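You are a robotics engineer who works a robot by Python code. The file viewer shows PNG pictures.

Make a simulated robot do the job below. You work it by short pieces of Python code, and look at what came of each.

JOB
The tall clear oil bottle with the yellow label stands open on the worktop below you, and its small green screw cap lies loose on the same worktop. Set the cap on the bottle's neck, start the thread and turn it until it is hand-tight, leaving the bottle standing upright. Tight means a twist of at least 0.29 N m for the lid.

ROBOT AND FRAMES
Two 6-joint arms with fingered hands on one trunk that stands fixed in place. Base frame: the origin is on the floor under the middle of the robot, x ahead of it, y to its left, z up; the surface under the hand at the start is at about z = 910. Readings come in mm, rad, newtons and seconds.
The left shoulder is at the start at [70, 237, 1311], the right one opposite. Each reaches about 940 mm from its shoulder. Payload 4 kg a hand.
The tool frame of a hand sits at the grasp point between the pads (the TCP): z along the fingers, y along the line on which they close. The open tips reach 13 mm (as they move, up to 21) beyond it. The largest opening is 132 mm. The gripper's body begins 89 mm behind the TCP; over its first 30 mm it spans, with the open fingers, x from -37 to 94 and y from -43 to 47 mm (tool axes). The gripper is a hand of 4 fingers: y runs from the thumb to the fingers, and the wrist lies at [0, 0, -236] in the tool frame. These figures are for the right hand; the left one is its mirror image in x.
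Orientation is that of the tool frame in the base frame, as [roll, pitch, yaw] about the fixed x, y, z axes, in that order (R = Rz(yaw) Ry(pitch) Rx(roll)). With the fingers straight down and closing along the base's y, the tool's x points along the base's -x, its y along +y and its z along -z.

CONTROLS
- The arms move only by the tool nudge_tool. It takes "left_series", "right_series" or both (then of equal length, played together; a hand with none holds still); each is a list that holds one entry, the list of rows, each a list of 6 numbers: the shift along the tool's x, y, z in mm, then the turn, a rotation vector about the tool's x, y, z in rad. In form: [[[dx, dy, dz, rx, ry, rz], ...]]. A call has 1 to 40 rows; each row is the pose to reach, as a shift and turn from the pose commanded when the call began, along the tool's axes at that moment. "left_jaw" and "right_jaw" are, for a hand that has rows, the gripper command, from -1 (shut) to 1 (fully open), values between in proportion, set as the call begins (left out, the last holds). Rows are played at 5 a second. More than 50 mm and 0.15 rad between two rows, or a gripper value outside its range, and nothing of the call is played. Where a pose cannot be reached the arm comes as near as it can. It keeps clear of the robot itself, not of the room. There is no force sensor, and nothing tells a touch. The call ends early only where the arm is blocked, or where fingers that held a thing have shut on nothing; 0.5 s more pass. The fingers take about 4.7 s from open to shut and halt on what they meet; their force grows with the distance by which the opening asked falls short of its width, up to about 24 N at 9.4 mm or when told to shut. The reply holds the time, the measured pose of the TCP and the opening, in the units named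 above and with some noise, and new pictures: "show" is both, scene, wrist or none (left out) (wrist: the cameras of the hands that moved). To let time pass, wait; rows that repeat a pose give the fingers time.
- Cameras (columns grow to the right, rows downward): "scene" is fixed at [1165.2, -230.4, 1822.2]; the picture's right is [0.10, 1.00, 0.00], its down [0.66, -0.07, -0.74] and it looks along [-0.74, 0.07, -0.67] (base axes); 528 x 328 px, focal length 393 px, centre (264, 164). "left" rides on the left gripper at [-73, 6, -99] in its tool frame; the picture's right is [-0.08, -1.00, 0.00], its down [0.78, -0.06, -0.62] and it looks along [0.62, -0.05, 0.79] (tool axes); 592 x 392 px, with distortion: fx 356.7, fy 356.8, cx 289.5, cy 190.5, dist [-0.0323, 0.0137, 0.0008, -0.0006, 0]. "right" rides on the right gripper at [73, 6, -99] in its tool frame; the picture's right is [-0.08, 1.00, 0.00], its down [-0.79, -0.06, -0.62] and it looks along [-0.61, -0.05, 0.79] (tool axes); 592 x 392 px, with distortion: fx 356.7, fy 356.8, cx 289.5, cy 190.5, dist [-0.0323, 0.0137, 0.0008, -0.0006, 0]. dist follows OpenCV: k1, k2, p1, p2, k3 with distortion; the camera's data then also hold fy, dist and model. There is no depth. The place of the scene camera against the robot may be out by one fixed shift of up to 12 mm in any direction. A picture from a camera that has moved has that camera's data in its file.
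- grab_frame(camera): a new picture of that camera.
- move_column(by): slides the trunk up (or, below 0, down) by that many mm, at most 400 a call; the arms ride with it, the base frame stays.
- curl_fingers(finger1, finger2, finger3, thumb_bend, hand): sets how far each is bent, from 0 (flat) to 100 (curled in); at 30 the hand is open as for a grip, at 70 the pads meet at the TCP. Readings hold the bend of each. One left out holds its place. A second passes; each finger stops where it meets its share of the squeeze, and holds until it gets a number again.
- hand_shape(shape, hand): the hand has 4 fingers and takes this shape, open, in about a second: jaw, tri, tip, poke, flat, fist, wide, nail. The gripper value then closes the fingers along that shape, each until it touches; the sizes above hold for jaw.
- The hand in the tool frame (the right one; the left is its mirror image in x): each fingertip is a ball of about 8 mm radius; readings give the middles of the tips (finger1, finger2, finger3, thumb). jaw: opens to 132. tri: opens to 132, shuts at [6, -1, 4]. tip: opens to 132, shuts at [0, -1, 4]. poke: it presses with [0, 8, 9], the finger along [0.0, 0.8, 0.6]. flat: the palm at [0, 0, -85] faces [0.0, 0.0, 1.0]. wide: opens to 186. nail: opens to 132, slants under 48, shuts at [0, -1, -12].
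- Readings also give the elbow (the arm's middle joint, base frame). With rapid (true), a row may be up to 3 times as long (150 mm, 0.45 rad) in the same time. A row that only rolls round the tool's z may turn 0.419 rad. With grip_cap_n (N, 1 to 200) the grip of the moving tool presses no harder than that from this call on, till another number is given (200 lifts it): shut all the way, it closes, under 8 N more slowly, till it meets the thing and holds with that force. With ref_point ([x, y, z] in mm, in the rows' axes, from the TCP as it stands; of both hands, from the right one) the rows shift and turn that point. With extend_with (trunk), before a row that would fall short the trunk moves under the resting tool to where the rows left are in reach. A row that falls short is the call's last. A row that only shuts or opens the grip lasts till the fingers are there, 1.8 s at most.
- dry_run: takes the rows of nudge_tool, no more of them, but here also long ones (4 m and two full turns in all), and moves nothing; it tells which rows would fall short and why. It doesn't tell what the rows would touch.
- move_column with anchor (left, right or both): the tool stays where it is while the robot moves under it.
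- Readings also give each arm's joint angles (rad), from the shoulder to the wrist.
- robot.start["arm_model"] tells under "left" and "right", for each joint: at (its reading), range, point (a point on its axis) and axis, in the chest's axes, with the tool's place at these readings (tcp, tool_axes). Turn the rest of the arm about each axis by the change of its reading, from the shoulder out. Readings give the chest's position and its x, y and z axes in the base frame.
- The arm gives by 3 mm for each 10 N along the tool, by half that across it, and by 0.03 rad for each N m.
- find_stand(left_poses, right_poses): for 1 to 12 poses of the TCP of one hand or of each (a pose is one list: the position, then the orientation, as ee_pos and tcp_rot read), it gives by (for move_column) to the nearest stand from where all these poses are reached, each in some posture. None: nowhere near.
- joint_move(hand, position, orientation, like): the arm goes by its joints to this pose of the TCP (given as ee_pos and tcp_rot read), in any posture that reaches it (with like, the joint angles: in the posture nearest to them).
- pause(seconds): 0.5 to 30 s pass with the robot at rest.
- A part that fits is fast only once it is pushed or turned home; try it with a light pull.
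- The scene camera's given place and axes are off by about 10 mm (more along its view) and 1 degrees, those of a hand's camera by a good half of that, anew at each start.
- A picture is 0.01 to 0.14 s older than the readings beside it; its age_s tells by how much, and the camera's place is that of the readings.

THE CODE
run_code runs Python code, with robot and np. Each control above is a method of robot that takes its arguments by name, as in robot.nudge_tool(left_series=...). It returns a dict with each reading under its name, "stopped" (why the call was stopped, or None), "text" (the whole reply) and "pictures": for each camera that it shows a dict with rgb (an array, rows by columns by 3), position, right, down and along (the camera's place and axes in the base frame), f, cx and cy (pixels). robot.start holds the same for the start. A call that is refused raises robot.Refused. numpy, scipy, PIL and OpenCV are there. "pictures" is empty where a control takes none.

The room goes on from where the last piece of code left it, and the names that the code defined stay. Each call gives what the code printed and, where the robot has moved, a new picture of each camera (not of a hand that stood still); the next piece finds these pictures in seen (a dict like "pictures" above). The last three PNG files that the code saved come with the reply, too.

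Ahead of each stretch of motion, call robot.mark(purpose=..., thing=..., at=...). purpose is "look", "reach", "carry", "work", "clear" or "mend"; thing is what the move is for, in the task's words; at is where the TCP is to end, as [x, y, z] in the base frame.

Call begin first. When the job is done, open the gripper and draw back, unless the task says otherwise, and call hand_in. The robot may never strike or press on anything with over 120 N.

Request:
begin()

```text
The code runs in /workdir/runs/start0.
time_s: 0.0
left_ee_pos: [435.9, 370.3, 1262.5]
left_tcp_rot: [-3.141, 0.001, -3.141]
left_width: 132.0
left_shape: jaw
left_bend: [30.0, 30.0, 30.0, 30.0]
left_fingertips: [[-22.9, 73.5, 4.9], [-0.2, 74.0, 4.3], [23.1, 74.3, 5.1], [-0.4, -76.7, 3.5]]
left_joint angles: [-0.045, 2.56, 0.0, 1.998, -0.635, 1.171, -1.321]
left_elbow: [115.9, 432.9, 1608.5]
right_ee_pos: [424.9, -485.5, 1389.1]
right_tcp_rot: [-3.14, 0.0, -3.141]
right_width: 132.0
right_shape: jaw
right_bend: [30.0, 30.0, 30.0, 30.0]
right_fingertips: [[23.2, 73.9, 5.3], [0.3, 73.5, 4.6], [-22.7, 73.8, 4.8], [0.5, -74.5, 4.9]]
right_joint angles: [0.061, 2.436, 0.0, 1.587, -0.703, 1.621, 1.581]
right_elbow: [83.5, -469.4, 1584.6]
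trunk travel left (down, up): [-793.0, 147.0]
chest position: [0.1, 0.6, 1310.0]
chest axes: [[1.0, 0.0001, -0.0003], [-0.0001, 1.0, 0.0], [0.0003, 0.0, 1.0]]
at 0 s; pictures: scene, right, left
```

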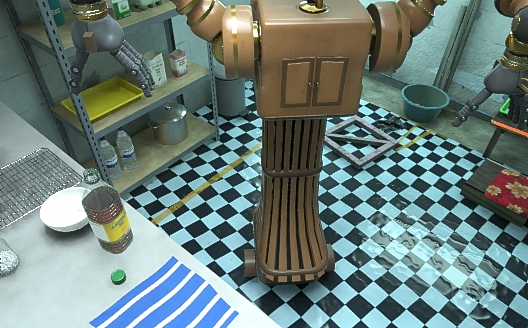

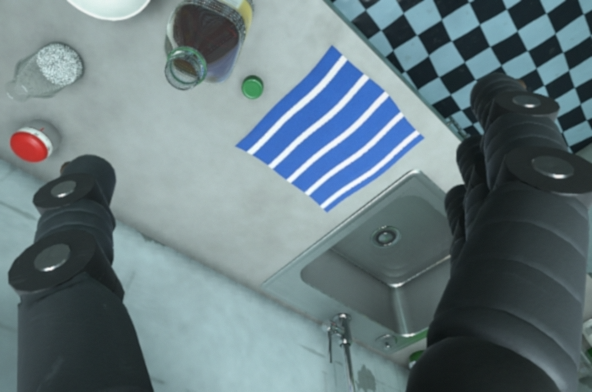

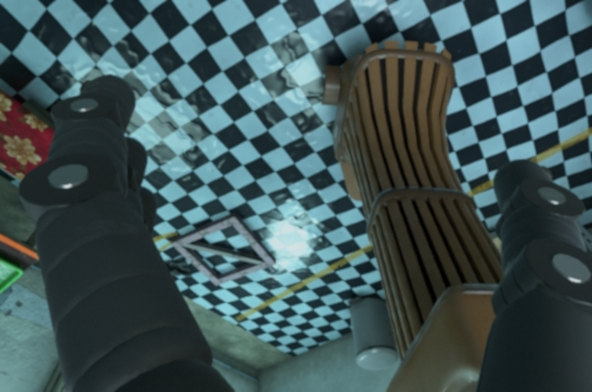

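```python
import cv2, json
from PIL import Image
S=robot.start
print(S.keys())
for k,v in S.items():
    if k not in('pictures','text'): print(k,v)
for c,p in S['pictures'].items():
    print(c,{k:v for k,v in p.items() if k!='rgb'})
def save(p,name,box=None,s=3):
    im=Image.fromarray(np.asarray(p['rgb']).astype(np.uint8))
    if box: im=im.crop(box)
    im=im.resize((im.width*s,im.height*s),Image.BICUBIC); im.save(name)
save(S['pictures']['scene'],'a.png',(0,130,270,328),5)
save(S['pictures']['right'],'b.png',(120,0,320,130),6)
save(S['pictures']['scene'],'c.png',None,3)
```

```text
dict_keys(['stopped', 'text', 'time_s', 'left_ee_pos', 'left_tcp_rot', 'left_width', 'left_shape', 'left_bend', 'left_fingertips', 'left_joint angles', 'left_elbow', 'right_ee_pos', 'right_tcp_rot', 'right_width', 'right_shape', 'right_bend', 'right_fingertips', 'right_joint angles', 'right_elbow', 'trunk travel left (down, up)', 'chest position', 'chest axes', 'pictures', 'arm_model'])
stopped None
time_s 0.0
left_ee_pos [435.9, 370.3, 1262.5]
left_tcp_rot [-3.141, 0.001, -3.141]
left_width 132.0
left_shape jaw
left_bend [30.0, 30.0, 30.0, 30.0]
left_fingertips [[-22.9, 73.5, 4.9], [-0.2, 74.0, 4.3], [23.1, 74.3, 5.1], [-0.4, -76.7, 3.5]]
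left_joint angles [-0.045, 2.56, 0.0, 1.998, -0.635, 1.171, -1.321]
left_elbow [115.9, 432.9, 1608.5]
right_ee_pos [424.9, -485.5, 1389.1]
right_tcp_rot [-3.14, 0.0, -3.141]
right_width 132.0
right_shape jaw
right_bend [30.0, 30.0, 30.0, 30.0]
right_fingertips [[23.2, 73.9, 5.3], [0.3, 73.5, 4.6], [-22.7, 73.8, 4.8], [0.5, -74.5, 4.9]]
right_joint angles [0.061, 2.436, 0.0, 1.587, -0.703, 1.621, 1.581]
right_elbow [83.5, -469.4, 1584.6]
trunk travel left (down, up) [-793.0, 147.0]
chest position [0.1, 0.6, 1310.0]
chest axes [[1.0, 0.0001, -0.0003], [-0.0001, 1.0, 0.0], [0.0003, 0.0, 1.0]]
arm_model {'left': {'at': [-0.04503, 2.55987, 0.0, 1.9984, -0.63547, 1.17112, -1.32191], 'range': [[-1.15192, 2.96706], [-0.40143, 2.56563], [0.0, 0.0], [0.03491, 2.51327], [-2.86234, 2.86234], [-2.00713, 2.00713], [-3.00197, 3.00197]], 'point': [[69.7, 163.8, 0.3], [69.7, 236.7, 0.3], [73.7, 295.8, 90.0], [114.3, 433.6, 298.0], [226.0, 424.4, 278.9], [433.6, 371.4, 189.0], [433.7, 371.3, 134.0]], 'axis': [[0.0, -1.0, 0.0], [0.999, 0.0, -0.0448], [0.0, 0.0, 0.0], [-0.0246, 0.8355, -0.5489], [-0.8935, 0.2279, 0.3869], [0.2463, 0.9692, -0.0019], [-0.0018, 0.0025, 1.0]], 'slides': [False, False, False, False, False, False, False], 'tcp': [434.0, 370.9, -47.3], 'tool_axes': [[-1.0, 0.0, -0.0018], [0.0, 1.0, -0.0025], [0.0018, -0.0025, -1.0]]}, 'right': {'at': [0.06161, 2.437, 0.0, 1.58633, -0.70407, 1.62071, 1.58092], 'range': [[-1.15192, 2.96706], [-0.40143, 2.56563], [0.0, 0.0], [0.03491, 2.51327], [-2.86234, 2.86234], [-2.00713, 2.00713], [-3.00197, 3.00197]], 'point': [[69.7, -163.8, 0.3], [69.7, -236.7, 0.3], [64.6, -306.3, 82.0], [84.0, -468.8, 274.7], [192.2, -488.0, 304.0], [424.2, -485.7, 315.6], [424.2, -485.7, 260.6]], 'axis': [[0.0, -1.0, 0.0], [-0.9981, 0.0, -0.0618], [0.0, 0.0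, 0.0], [-0.04, 0.7619, 0.6465], [0.9987, 0.01, 0.05], [-0.0101, 0.9999, 0.0], [0.0001, 0.0, -1.0]], 'slides': [False, False, False, False, False, False, False], 'tcp': [424.2, -485.7, 79.3], 'tool_axes': [[-1.0, 0.0, -0.0001], [0.0, 1.0, 0.0], [0.0001, 0.0, -1.0]]}}
scene {'position': array([1165.2, -230.4, 1822.2]), 'right': array([0.0989, 0.9951, 0.    ]), 'down': array([ 0.6643, -0.0661, -0.7445]), 'along': array([-0.7409,  0.0737, -0.6676]), 'f': 392.6, 'cx': 264.0, 'cy': 164.0, 'age_s': 0.061}
right {'position': array([ 351.4, -478.9, 1489.2]), 'right': array([0.0786, 0.9969, 0.    ]), 'down': array([ 0.7855, -0.062 ,  0.6157]), 'along': array([ 0.6138, -0.0484, -0.788 ]), 'f': 356.7, 'cx': 289.5, 'cy': 190.5, 'fy': 356.8, 'dist': array([-0.0323,  0.0137,  0.0008, -0.0006,  0.    ]), 'model': 'radial', 'age_s': 0.05}
left {'position': array([ 507.4,  377.5, 1361.8]), 'right': array([ 0.0786, -0.9969,  0.0021]), 'down': array([-0.7861, -0.0606,  0.6152]), 'along': array([-0.6132, -0.05  , -0.7884]), 'f': 356.7, 'cx': 289.5, 'cy': 190.5, 'fy': 356.8, 'dist': array([-0.0323,  0.0137,  0.0008, -0.0006,  0.    ]), 'model': 'radial', 'age_s': 0.038}
at 0 s; pictures: a.png, b.png, c.png
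```

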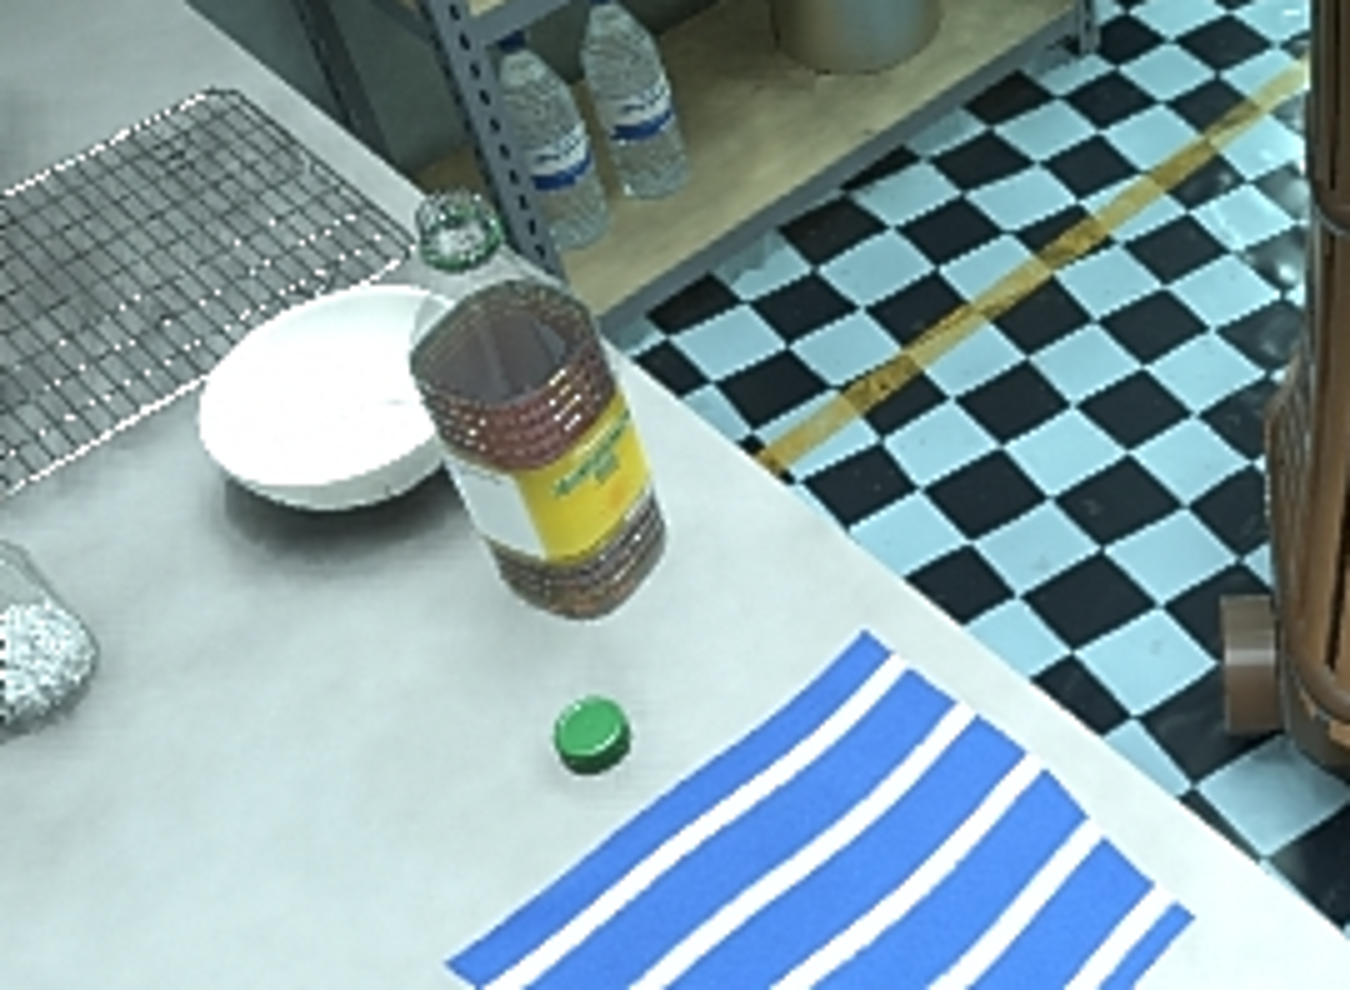

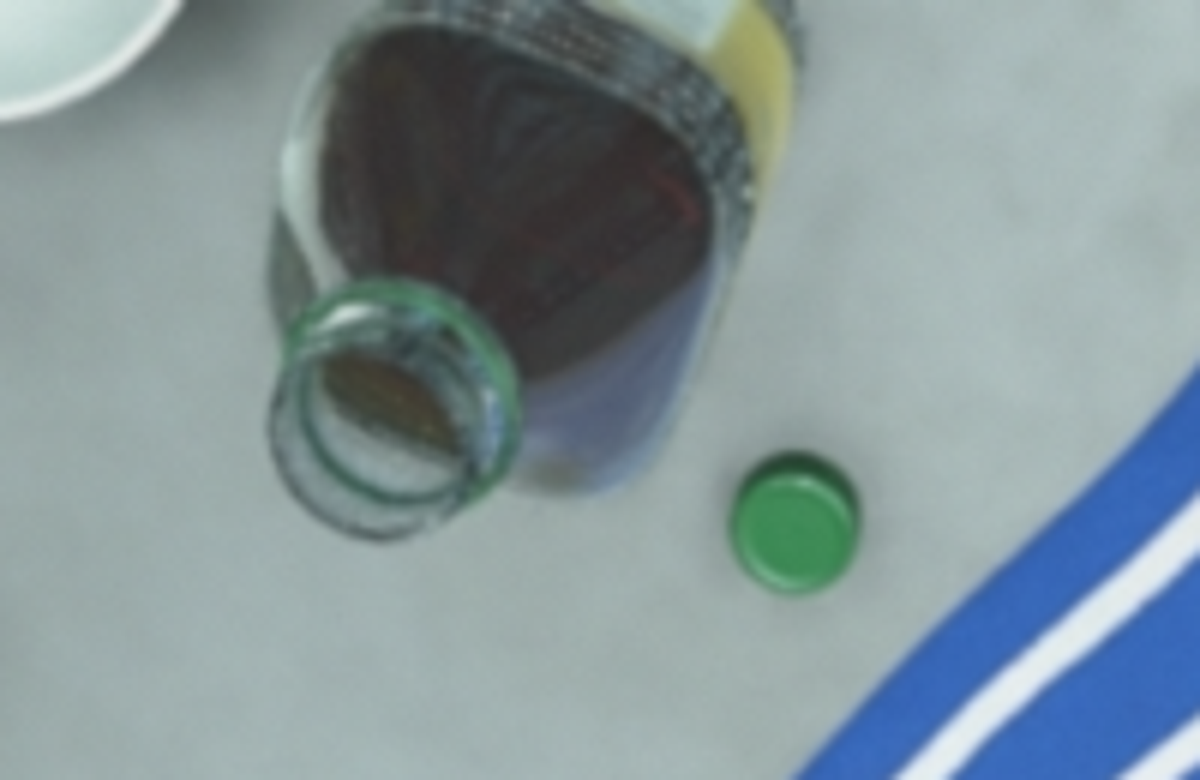

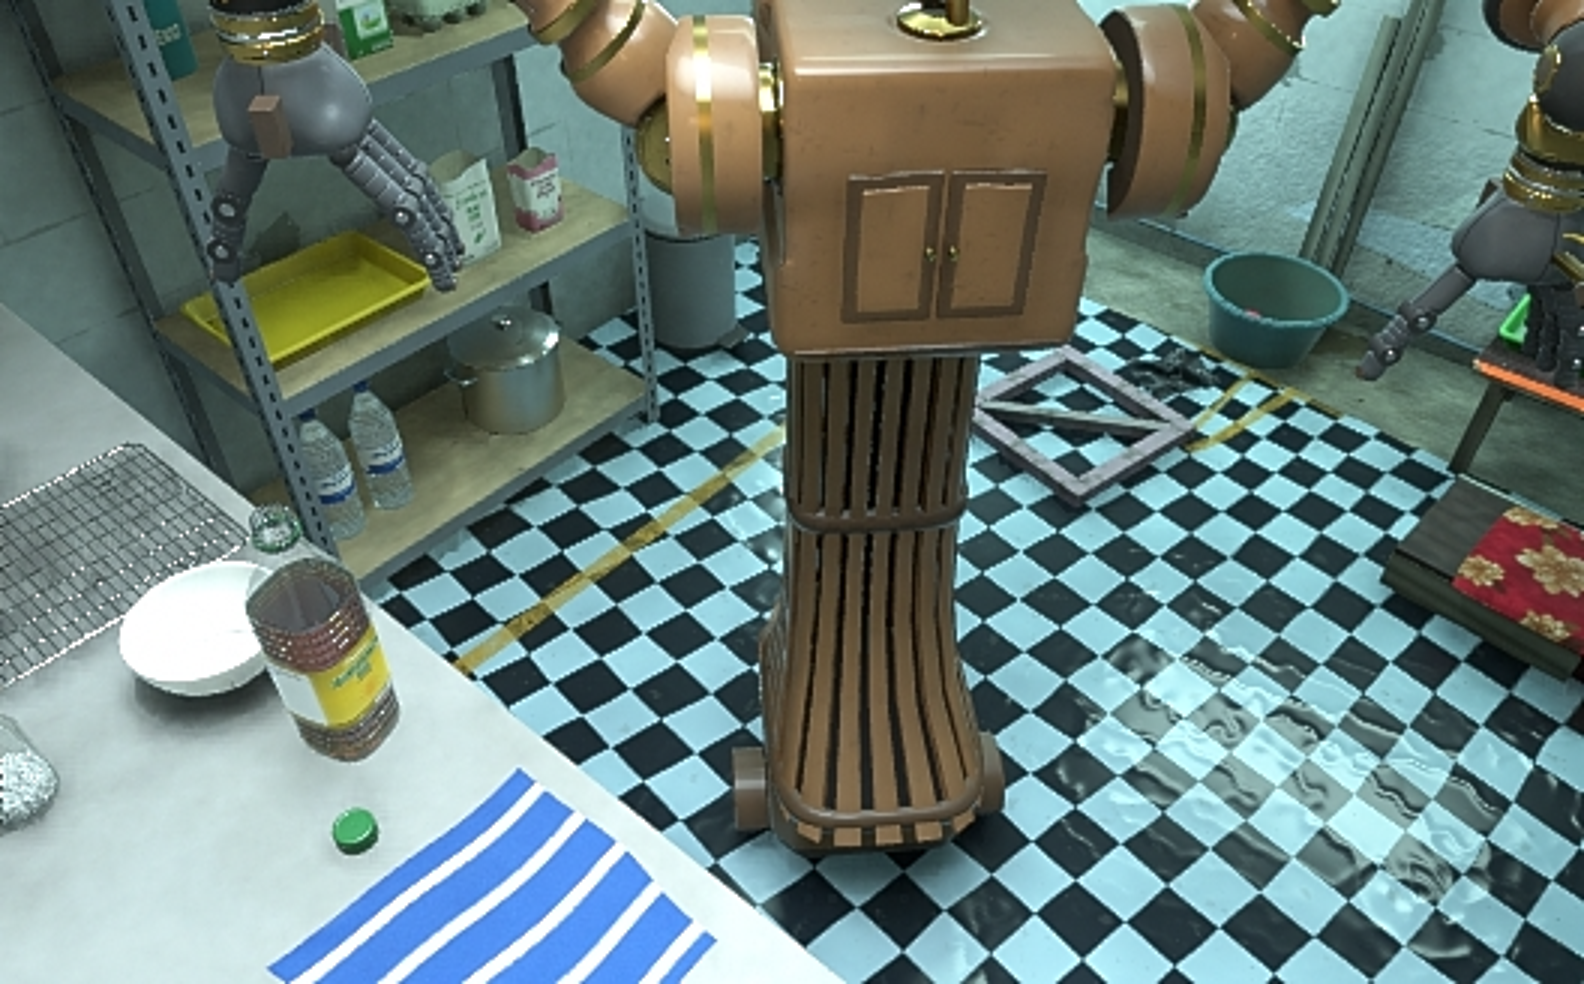

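```python
from scipy.spatial.transform import Rotation as Rot
np.set_printoptions(precision=3,suppress=True,linewidth=150)
def axes(p):
    return np.array([p['right'],p['down'],p['along']],float).T
def ray(p,u,v):
    K=np.array([[p['f'],0,p['cx']],[0,p.get('fy',p['f']),p['cy']],[0,0,1]])
    d=np.array(p.get('dist',np.zeros(5)),float)
    x,y=cv2.undistortPoints(np.array([[[u,v]]],float),K,d)[0,0]
    r=axes(p)@np.array([x,y,1]); return np.array(p['position'],float),r/np.linalg.norm(r)
def proj(p,P):
    P=np.atleast_2d(P).astype(float)
    K=np.array([[p['f'],0,p['cx']],[0,p.get('fy',p['f']),p['cy']],[0,0,1]])
    d=np.array(p.get('dist',np.zeros(5)),float)
    Q=(P-p['position'])@axes(p)
    return cv2.projectPoints(Q,np.zeros(3),np.zeros(3),K,d)[0][:,0]
def onz(p,u,v,z):
    o,r=ray(p,u,v); return o+r*(z-o[2])/r[2]
def tri(*rs):
    A=np.zeros((3,3));b=np.zeros(3)
    for o,r in rs:
        M=np.eye(3)-np.outer(r,r);A+=M;b+=M@o
    X=np.linalg.solve(A,b)
    return X,[round(float(np.linalg.norm(np.cross(X-o,r))),1) for o,r in rs]
sc=S['pictures']['scene'];rc=S['pictures']['right']
print('cap top',tri(ray(sc,590/5-.5,130+727/5-.5),ray(rc,120+794/6-.5,531/6-.5)))
print('neck ring',tri(ray(sc,459/5-.5,130+236/5-.5),ray(rc,120+403/6-.5,393/6-.5)))
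print('neck top',tri(ray(sc,452/5-.5,130+218/5-.5),ray(rc,120+376/6-.5,441/6-.5)))
print('cloth corner1',tri(ray(sc,866/5-.5,130+629/5-.5),ray(rc,332,45)))
print('cloth corner2',tri(ray(sc,445/5-.5,130+964/5-.5),ray(rc,236,145)))
print('cloth corner3',tri(ray(sc,1194/5-.5,130+915/5-.5),ray(rc,424,136)))
for u,v in [(190,0),(640,365),(1000,640),(1340,935)]:
    print('edge',onz(sc,u/5,130+v/5,910))
for u,v in [(324,0),(380,60),(455,135)]:
    print('edge r',onz(rc,u,v,910))
for u,v in [(510,585),(560,615),(600,617),(660,560)]:
    print('base',onz(sc,u/5,130+v/5,910))
print('bowl',onz(sc,345/5,130+385/5,970),onz(sc,200/5,130+410/5,970))
print(robot.start['text'])
```

```text
cap top (array([ 568.374, -553.832,  934.103]), [3.4, 3.4])
neck ring (array([ 449.127, -575.988, 1173.38 ]), [1.9, 1.9])
neck top (array([ 450.996, -576.059, 1187.153]), [3.0, 3.0])
cloth corner1 (array([ 513.931, -420.984,  921.579]), [5.4, 5.4])
cloth corner2 (array([ 681.823, -603.235,  917.8  ]), [1.0, 1.0])
cloth corner3 (array([ 691.889, -251.427,  912.067]), [5.7, 5.7])
edge [-128.497 -976.653  910.   ]
edge [ 292.84  -571.852  910.   ]
edge [ 520.329 -342.927  910.   ]
edge [ 707.063 -175.083  910.   ]
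edge r [ 453.747 -436.208  910.   ]
edge r [ 548.008 -348.07   910.   ]
edge r [ 696.61  -198.887  910.   ]
base [ 456.147 -618.376  910.   ]
base [ 479.613 -586.555  910.   ]
base [ 483.168 -564.21   910.   ]
base [ 446.893 -536.891  910.   ]
bowl [ 349.263 -717.045  970.   ] [ 360.759 -794.48   970.   ]
time_s: 0.0
left_ee_pos: [435.9, 370.3, 1262.5]
left_tcp_rot: [-3.141, 0.001, -3.141]
left_width: 132.0
left_shape: jaw
left_bend: [30.0, 30.0, 30.0, 30.0]
left_fingertips: [[-22.9, 73.5, 4.9], [-0.2, 74.0, 4.3], [23.1, 74.3, 5.1], [-0.4, -76.7, 3.5]]
left_joint angles: [-0.045, 2.56, 0.0, 1.998, -0.635, 1.171, -1.321]
left_elbow: [115.9, 432.9, 1608.5]
right_ee_pos: [424.9, -485.5, 1389.1]
right_tcp_rot: [-3.14, 0.0, -3.141]
right_width: 132.0
right_shape: jaw
right_bend: [30.0, 30.0, 30.0, 30.0]
right_fingertips: [[23.2, 73.9, 5.3], [0.3, 73.5, 4.6], [-22.7, 73.8, 4.8], [0.5, -74.5, 4.9]]
right_joint angles: [0.061, 2.436, 0.0, 1.587, -0.703, 1.621, 1.581]
right_elbow: [83.5, -469.4, 1584.6]
trunk travel left (down, up): [-793.0, 147.0]
chest position: [0.1, 0.6, 1310.0]
chest axes: [[1.0, 0.0001, -0.0003], [-0.0001, 1.0, 0.0], [0.0003, 0.0, 1.0]]
at 0 s; pictures: none, as the robot has not moved
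```

```python
from scipy.optimize import least_squares
AM=S['arm_model']
def fk(side,q,chest_z=1310.0,full=False):
    m=AM[side]; R=np.eye(3); t=np.zeros(3); pts=[]
    for i in range(7):
        a=np.array(m['axis'][i],float); p=np.array(m['point'][i],float)
        pts.append(R@p+t+[0,0,chest_z])
        if np.linalg.norm(a)<.5: continue
        Ri=Rot.from_rotvec(a/np.linalg.norm(a)*(q[i]-m['at'][i])).as_matrix()
        t=R@(p-Ri@p)+t; R=R@Ri
    P=R@np.array(m['tcp'])+t+[0,0,chest_z]; RR=R@np.array(m['tool_axes']).T
    return (P,RR,np.array(pts)) if full else (P,RR)
def ik(side,P,R,q0,chest_z=1310.0,w=200):
    m=AM[side]; idx=[0,1,3,4,5,6]; rg=np.array(m['range'])[idx]
    def f(x):
        q=np.zeros(7);q[idx]=x; p,r=fk(side,q,chest_z)
        return np.r_[p-P,w*Rot.from_matrix(r@R.T).as_rotvec()]
    s=least_squares(f,np.clip(np.array(q0)[idx],rg[:,0]+1e-4,rg[:,1]-1e-4),bounds=(rg[:,0],rg[:,1]))
    q=np.zeros(7);q[idx]=s.x; return q,np.linalg.norm(s.fun)
def Rdown(phi):  # tool x points at heading phi (deg) in the base, z down
    c,s=np.cos(np.radians(phi)),np.sin(np.radians(phi))
    return np.array([[c,s,0],[s,-c,0],[0,0,-1.]])
q0=np.array(S['right_joint angles'])
for cz in (1310,1260,1210,1160):
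  for P,phi in [((568,-554,940),0),((568,-554,940),50),((568,-554,1230),50),((450,-576,1200),50)]:
    qq=q0.copy();qq[6]=-2
    q,e=ik('right',np.array(P,float),Rdown(phi),qq,cz)
    print(cz,P,phi,q,round(e,1),fk('right',q,cz,True)[2][3])
# left reach
rng=np.random.default_rng(0)
for P in [(450,-576,1050),(600,-350,1050),(720,-260,1050)]:
    best=1e9
    for k in range(10):
        rg=np.array(AM['left']['range']);qq=rng.uniform(rg[:,0],rg[:,1])
        for cz in (1050,1310,1450):
            q,e=ik('left',np.array(P,float),np.eye(3),qq,cz,w=0); best=min(best,e)
    print('left short by',P,best)
Rl=np.array([[0,1,0],[0,0,-1],[-1,0,0]],float)
print(np.linalg.det(Rl))
print(robot.find_stand(left_poses=[[450,-576,1050]+list(Rot.from_matrix(Rl).as_euler('xyz'))]))
```

```text
1310 (568, -554, 940) 0 [-1.103  2.451  0.     1.242 -0.436  0.749 -1.877] 0.0 [ 330.358 -464.852 1407.122]
1310 (568, -554, 940) 50 [-1.103  2.451  0.     1.242 -0.436  0.749 -2.75 ] 0.0 [ 330.361 -464.852 1407.113]
1310 (568, -554, 1230) 50 [-0.558  2.466  0.     1.212 -0.582  1.304 -2.673] 0.0 [ 244.278 -460.681 1531.038]
1310 (450, -576, 1200) 50 [-0.046  1.97   0.     1.633 -1.175  1.501 -2.386] 0.0 [ 107.253 -566.806 1448.105]
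1260 (568, -554, 940) 0 [-0.97   2.424  0.     1.292 -0.529  0.829 -1.819] 0.0 [ 310.021 -472.316 1387.191]
1260 (568, -554, 940) 50 [-0.97   2.424  0.     1.292 -0.529  0.829 -2.692] 0.0 [ 310.025 -472.315 1387.183]
1260 (568, -554, 1230) 50 [-0.53   2.506  0.     1.124 -0.546  1.414 -2.706] 0.0 [ 242.326 -449.567 1493.233]
1260 (450, -576, 1200) 50 [-0.041  2.084  0.     1.571 -1.058  1.53  -2.443] 0.0 [ 108.007 -548.848 1434.846]
1210 (568, -554, 940) 0 [-0.851  2.408  0.     1.318 -0.588  0.92  -1.782] 0.0 [ 290.395 -476.546 1362.411]
1210 (568, -554, 940) 50 [-0.851  2.408  0.     1.318 -0.588  0.921 -2.655] 0.0 [ 290.401 -476.546 1362.404]
1210 (568, -554, 1230) 50 [-0.526  2.549  0.     1.003 -0.504  1.533 -2.748] 0.0 [ 245.926 -436.732 1451.757]
1210 (450, -576, 1200) 50 [-0.048  2.194  0.     1.488 -0.946  1.572 -2.511] 0.0 [ 110.862 -527.645 1417.729]
1160 (568, -554, 940) 0 [-0.747  2.406  0.     1.322 -0.617  1.018 -1.766] 0.0 [ 273.118 -477.204 1333.935]
1160 (568, -554, 940) 50 [-0.747  2.406  0.     1.322 -0.617  1.018 -2.639] 0.0 [ 273.125 -477.203 1333.928]
1160 (568, -554, 1230) 50 [-0.505  2.566  0.     0.898 -0.471  1.627 -2.789] 10.0 [ 242.347 -431.864 1408.24 ]
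1160 (450, -576, 1200) 50 [-0.068  2.297  0.     1.381 -0.844  1.63  -2.585] 0.0 [ 116.91  -504.714 1395.481]
left short by (450, -576, 1050) 310.4301411941968
left short by (600, -350, 1050) 76.79937130084383
left short by (720, -260, 1050) 1.6077746776921858e-13
1.0
{'stopped': None, 'text': 'by: None', 'by': None, 'pictures': {}}
at 0 s; pictures: scene
```

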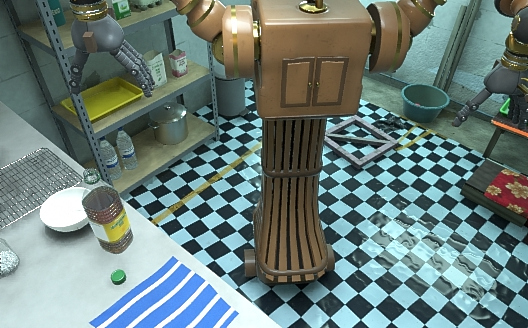

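```python
def avg(cam,n=8):
    ps=[];rs=[]
    for i in range(n):
        r=robot.grab_frame(camera=cam); ps.append(r['pictures'][cam]); rs.append(r)
    p=dict(ps[0]); p['rgb']=np.mean([np.asarray(x['rgb'],float) for x in ps],0)
    for k in('position','right','down','along'): p[k]=np.mean([x[k] for x in ps],0)
    p['all']=ps; p['rs']=rs
    return p
sc0=avg('scene'); rc0=avg('right')
print(rc0['rs'][0].keys()); print(rc0['rs'][0]['text'])
for x in rc0['all']: print(x['position'],x['right'],x['along'])
save(sc0,'a.png',(60,155,160,300),8)
save(rc0,'b.png',(150,0,280,110),9)
```

```text
dict_keys(['stopped', 'text', 'taken', 'pictures'])
taken
[ 351.4 -478.9 1489.2] [0.079 0.997 0.   ] [ 0.614 -0.048 -0.788]
[ 351.4 -478.9 1489.2] [0.079 0.997 0.   ] [ 0.614 -0.048 -0.788]
[ 351.4 -478.9 1489.2] [0.079 0.997 0.   ] [ 0.614 -0.048 -0.788]
[ 351.4 -478.9 1489.2] [0.079 0.997 0.   ] [ 0.614 -0.048 -0.788]
[ 351.4 -478.9 1489.2] [0.079 0.997 0.   ] [ 0.614 -0.048 -0.788]
[ 351.4 -478.9 1489.2] [0.079 0.997 0.   ] [ 0.614 -0.048 -0.788]
[ 351.4 -478.9 1489.2] [0.079 0.997 0.   ] [ 0.614 -0.048 -0.788]
[ 351.4 -478.9 1489.2] [0.079 0.997 0.   ] [ 0.614 -0.048 -0.788]
at 0 s; pictures: a.png, b.png
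```

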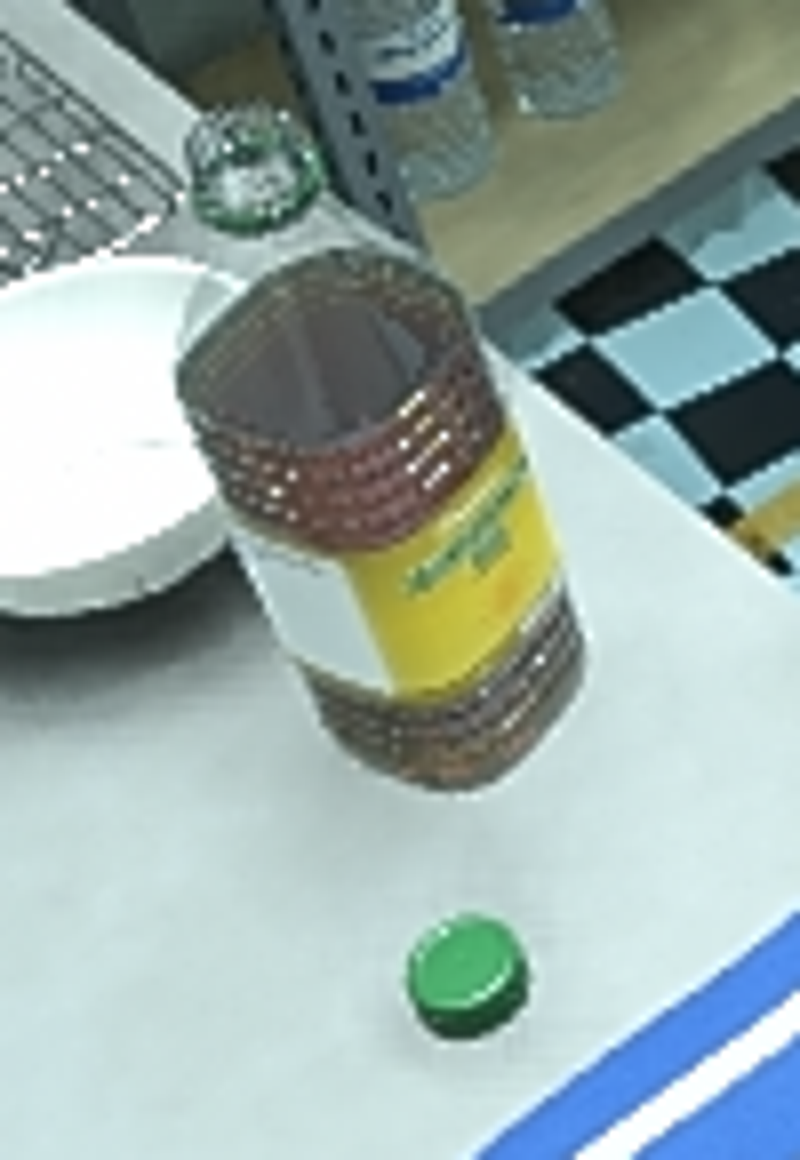

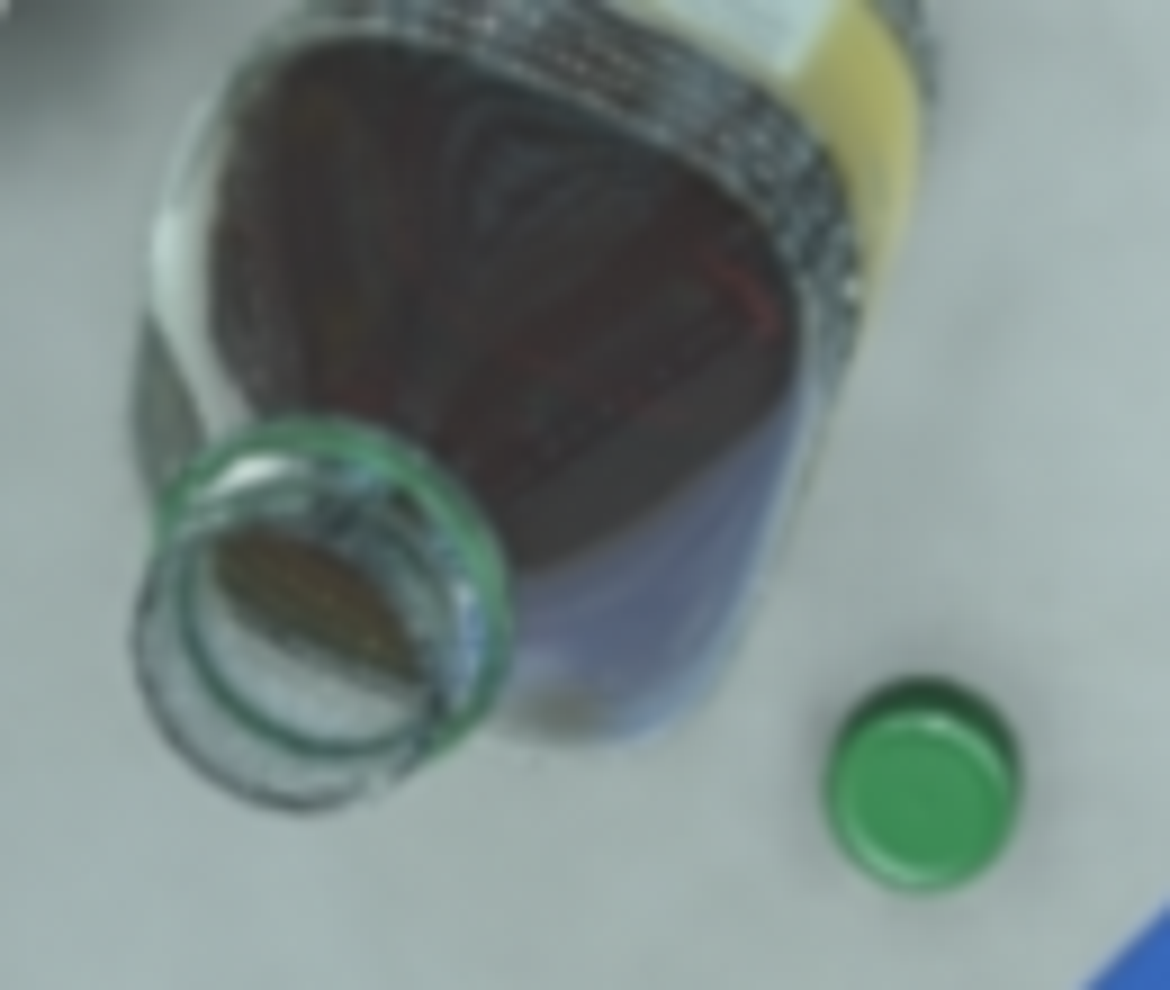

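```python
import warnings; warnings.filterwarnings('ignore')
def pose(r,side='right'):
    return np.array(r[side+'_ee_pos'],float),Rot.from_euler('xyz',r[side+'_tcp_rot']).as_matrix()
def overlay(p,name,curves,box=None,s=4,pts=False):
    im=Image.fromarray(np.clip(np.asarray(p['rgb']),0,255).astype(np.uint8))
    if box is None: box=(0,0,im.width,im.height)
    im=im.crop(box); im=np.array(im.resize((im.width*s,im.height*s),Image.BICUBIC))
    cols=[(255,0,0),(255,0,255),(255,255,0),(0,255,255),(255,128,0)]
    for i,c in enumerate(curves):
        uv=(proj(p,c)+.5-box[:2])*s-.5
        for a in uv:
            if np.all(np.abs(a)<1e4): cv2.circle(im,(int(round(a[0])),int(round(a[1]))),3 if pts else 1,cols[i%5],-1)
    Image.fromarray(im).save(name)
def circ(c,r,n=48,R=np.eye(3)):
    t=np.linspace(0,2*np.pi,n,endpoint=False); return np.array(c,float)+(R@np.array([r*np.cos(t),r*np.sin(t),0*t])).T
P0,R0=pose(S)
tips=np.array(S['right_fingertips'])@R0.T+P0
ax=np.array([[0,0,-z] for z in range(0,240,20)])@R0.T+P0
bl=np.array([[-x,0,-z] for x in (40,60,80) for z in (100,120,140,160)])@R0.T+P0
overlay(sc0,'a.png',[tips,ax,bl],(50,0,170,110),8,True)
def sq(c,a,ang,n=80,e=3.2):
    t=np.linspace(0,2*np.pi,n,endpoint=False); r=a/(np.abs(np.cos(t))**e+np.abs(np.sin(t))**e)**(1/e)
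    return np.array(c,float)+np.c_[r*np.cos(t+np.radians(ang)),r*np.sin(t+np.radians(ang)),0*t]
cs=[sq((447,-577,z),41,-32) for z in (922,1110)]
overlay(sc0,'b.png',cs,(60,155,160,300),8)
overlay(rc0,'c.png',cs,(150,0,280,110),8)
```

```text
at 0 s; pictures: a.png, b.png, c.png
```

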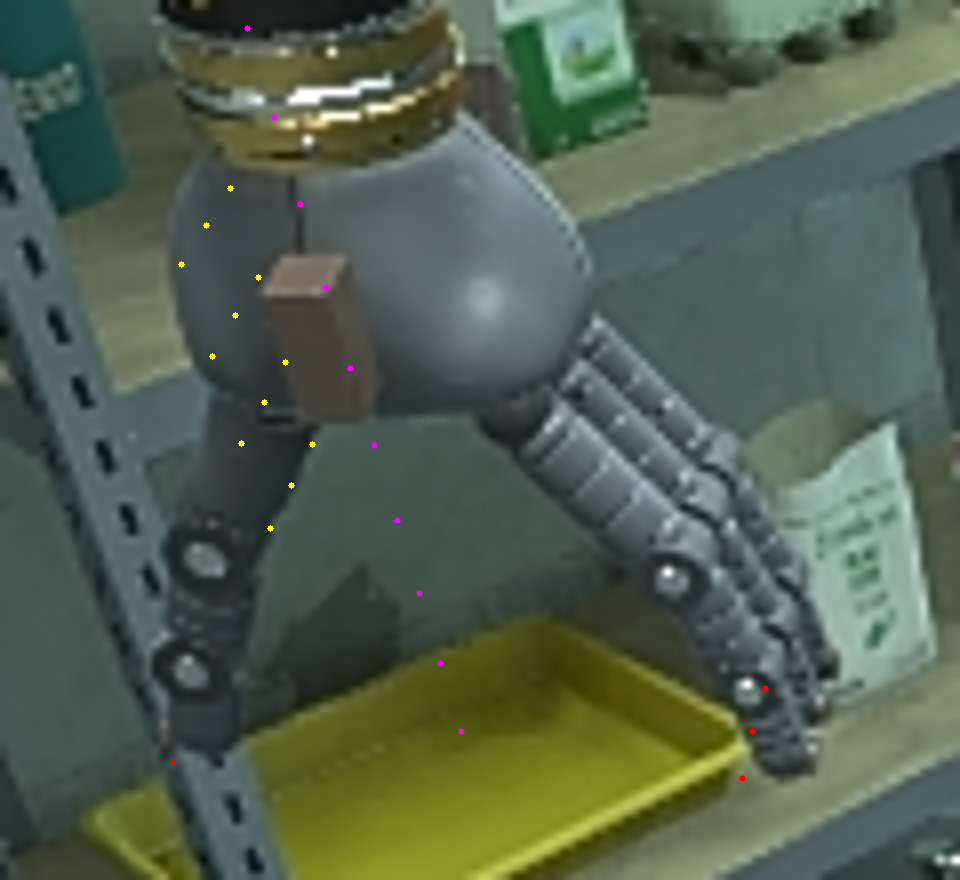

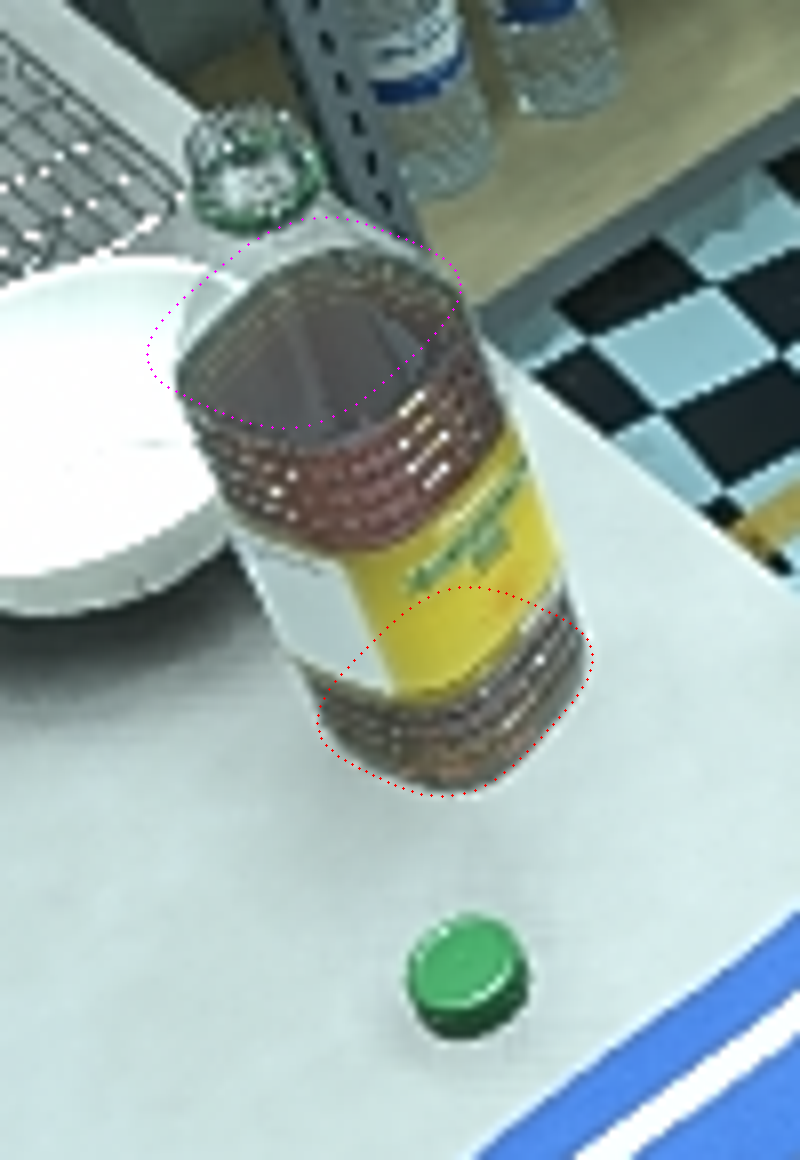

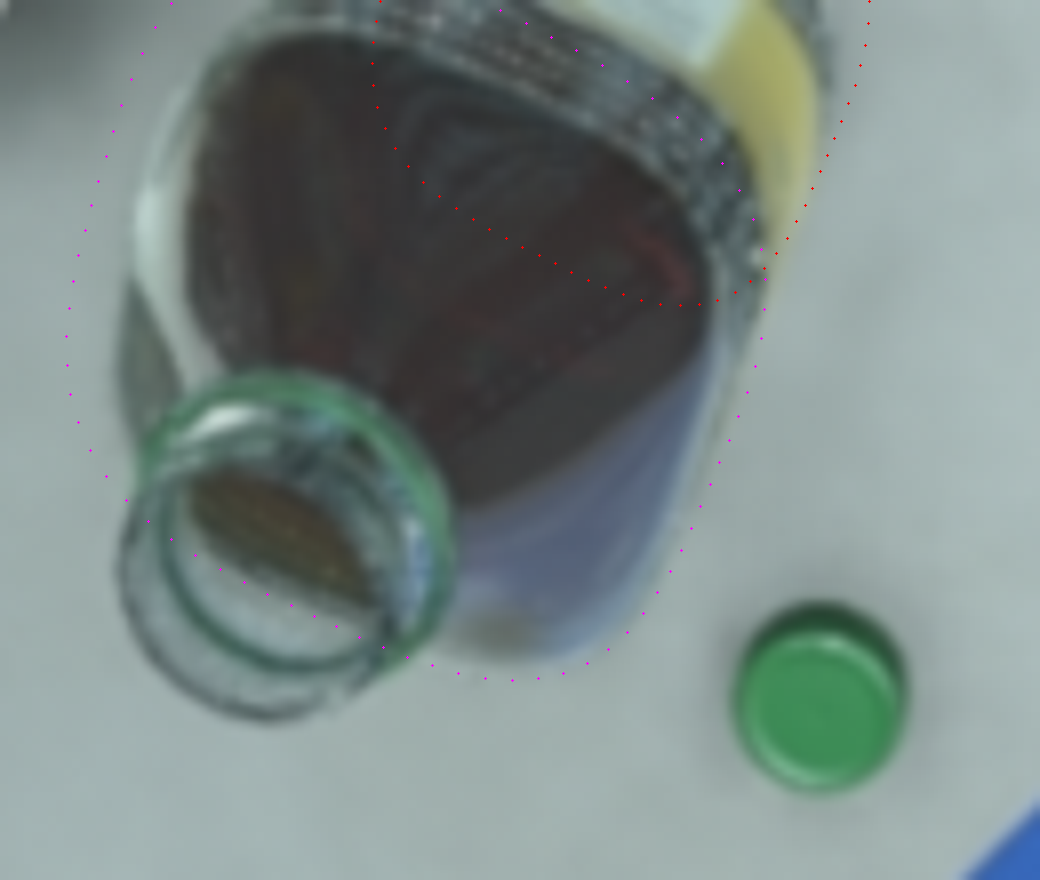

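```python
cmdP=np.array([424.5,-485.6,1389.2]); cmdphi=180.
LOG=[]
def mkrows(wps):
    R=Rdown(cmdphi)
    return [list(map(float,np.r_[R.T@(np.array(P,float)-cmdP),0,0,-np.radians(ph-cmdphi)])) for P,ph in wps]
def line(P,ph,n,P0=None,ph0=None,ease=False):
    P0=cmdP if P0 is None else np.array(P0,float); ph0=cmdphi if ph0 is None else ph0
    t=np.arange(1,n+1)/n
    if ease: t=0.5*t+0.5*(1-np.cos(np.pi*t))/2
    return [(P0+(np.array(P,float)-P0)*s,ph0+(ph-ph0)*s) for s in t]
def state(r):
    P,R=pose(r); e=Rot.from_matrix(R@Rdown(cmdphi).T).as_rotvec()
    print('t',r['time_s'],'stop',r['stopped'],'P',P,'dP',P-cmdP,'drot',e.round(4).tolist(),'w',r['right_width'],'bend',r['right_bend'])
    print('  q',r['right_joint angles'],'chest',r['chest position'],'tips',r['right_fingertips'])
def go(wps,**kw):
    global cmdP,cmdphi
    r=robot.nudge_tool(right_series=[mkrows(wps)],**kw)
    cmdP=np.array(wps[-1][0],float); cmdphi=float(wps[-1][1]); LOG.append((cmdP.copy(),cmdphi,r)); state(r)
    if r['stopped']: print(r['text'])
    return r
def jaw(w): return 2*w/132-1
w=line((590,-547,1230),375,24)
d=robot.dry_run(right_series=[mkrows(w)]); print(d['text'])
```

```text
every row is in reach
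right fingertips at the last pose, as now bent (base frame): [[631.0, -613.0, 1226.0], [609.0, -619.0, 1226.0], [587.0, -625.0, 1226.0], [571.0, -475.0, 1227.0]]
at 0 s; pictures: scene
```

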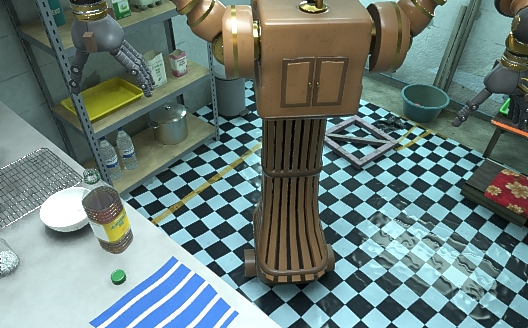

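```python
robot.mark(purpose='reach',thing='green screw cap',at=[568,-554,930])
r1=go(w,right_jaw=jaw(62),show='both')
rc1=avg('right'); sc1=avg('scene')
print(rc1['position'],r1['pictures']['right']['position'])
save(rc1,'a.png',None,3)
```

```text
t 5.5 stop None P [ 590.3 -546.9 1230.7] dP [0.3 0.1 0.7] drot [0.0042, 0.0022, 0.0032] w 61.7 bend [51.0, 51.0, 51.0, 51.0]
  q [-0.637, 2.52, 0.0, 1.124, -0.503, 1.318, -2.1] chest [0.1, 0.7, 1310.0] tips [[22.7, 39.1, 5.3], [0.9, 38.6, 5.2], [-23.8, 38.2, 5.0], [0.1, -40.9, 3.9]]
[ 661.6 -532.5 1329.2] [ 661.6 -532.5 1329.2]
at 5 s; pictures: scene, right, a.png
```

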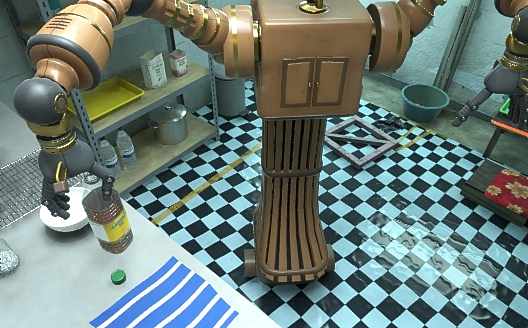

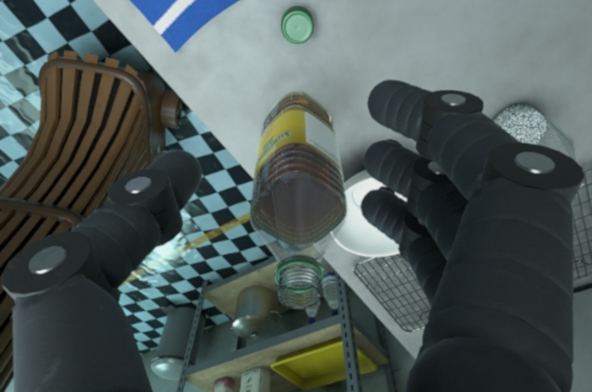

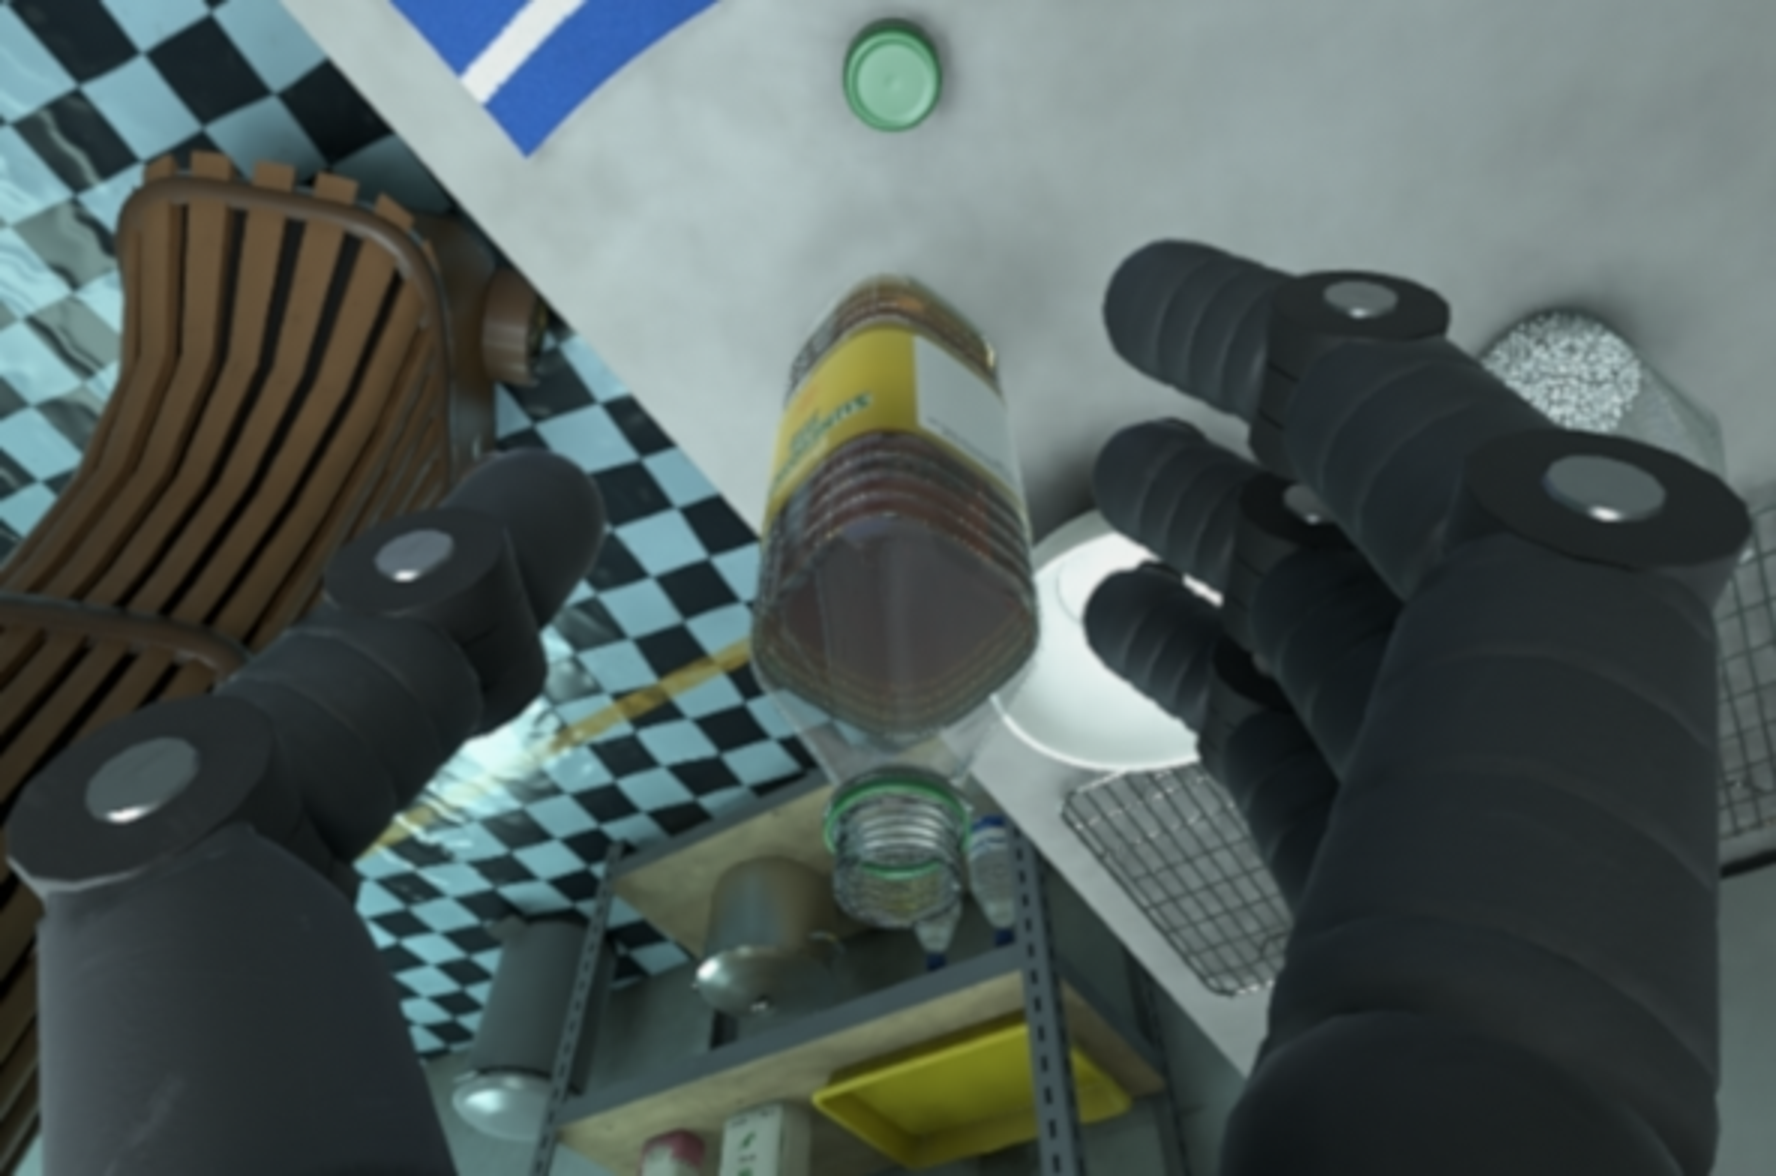

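```python
def px(x,y,s,box=(0,0)): return (box[0]+(x+.5)/s-.5,box[1]+(y+.5)/s-.5)
print('cap',tri(ray(rc0,*px(919,799,9,(150,0))),ray(rc1,*px(894,82,3))))
print('ring',tri(ray(rc0,*px(334,595,9,(150,0))),ray(rc1,*px(897,832,3))))
print('cloth',tri(ray(rc0,332,45),ray(rc1,*px(527,158,3))))
P,R=pose(r1)
T=np.array([[23,39,5],[0,39,5],[-23,39,5],[0,-41,4]])@R.T+P
def ball(p,c,r,n=40):
    d=c-p['position'];d/=np.linalg.norm(d);a=np.cross(d,[0,0,1.]);a/=np.linalg.norm(a);b=np.cross(d,a)
    return circ(c,r,n,np.array([a,b,d]).T)
overlay(rc1,'a.png',[ball(rc1,t,8) for t in T],(130,60,450,260),5)
save(rc1,'b.png',(265,240,335,320),12)
save(rc1,'c.png',(270,0,325,55),14)
```

```text
cap (array([ 569.769, -557.595,  934.276]), [0.1, 0.1])
ring (array([ 453.367, -579.794, 1162.849]), [1.5, 1.5])
cloth (array([ 515.321, -427.376,  920.707]), [1.3, 1.3])
at 5 s; pictures: a.png, b.png, c.png
```

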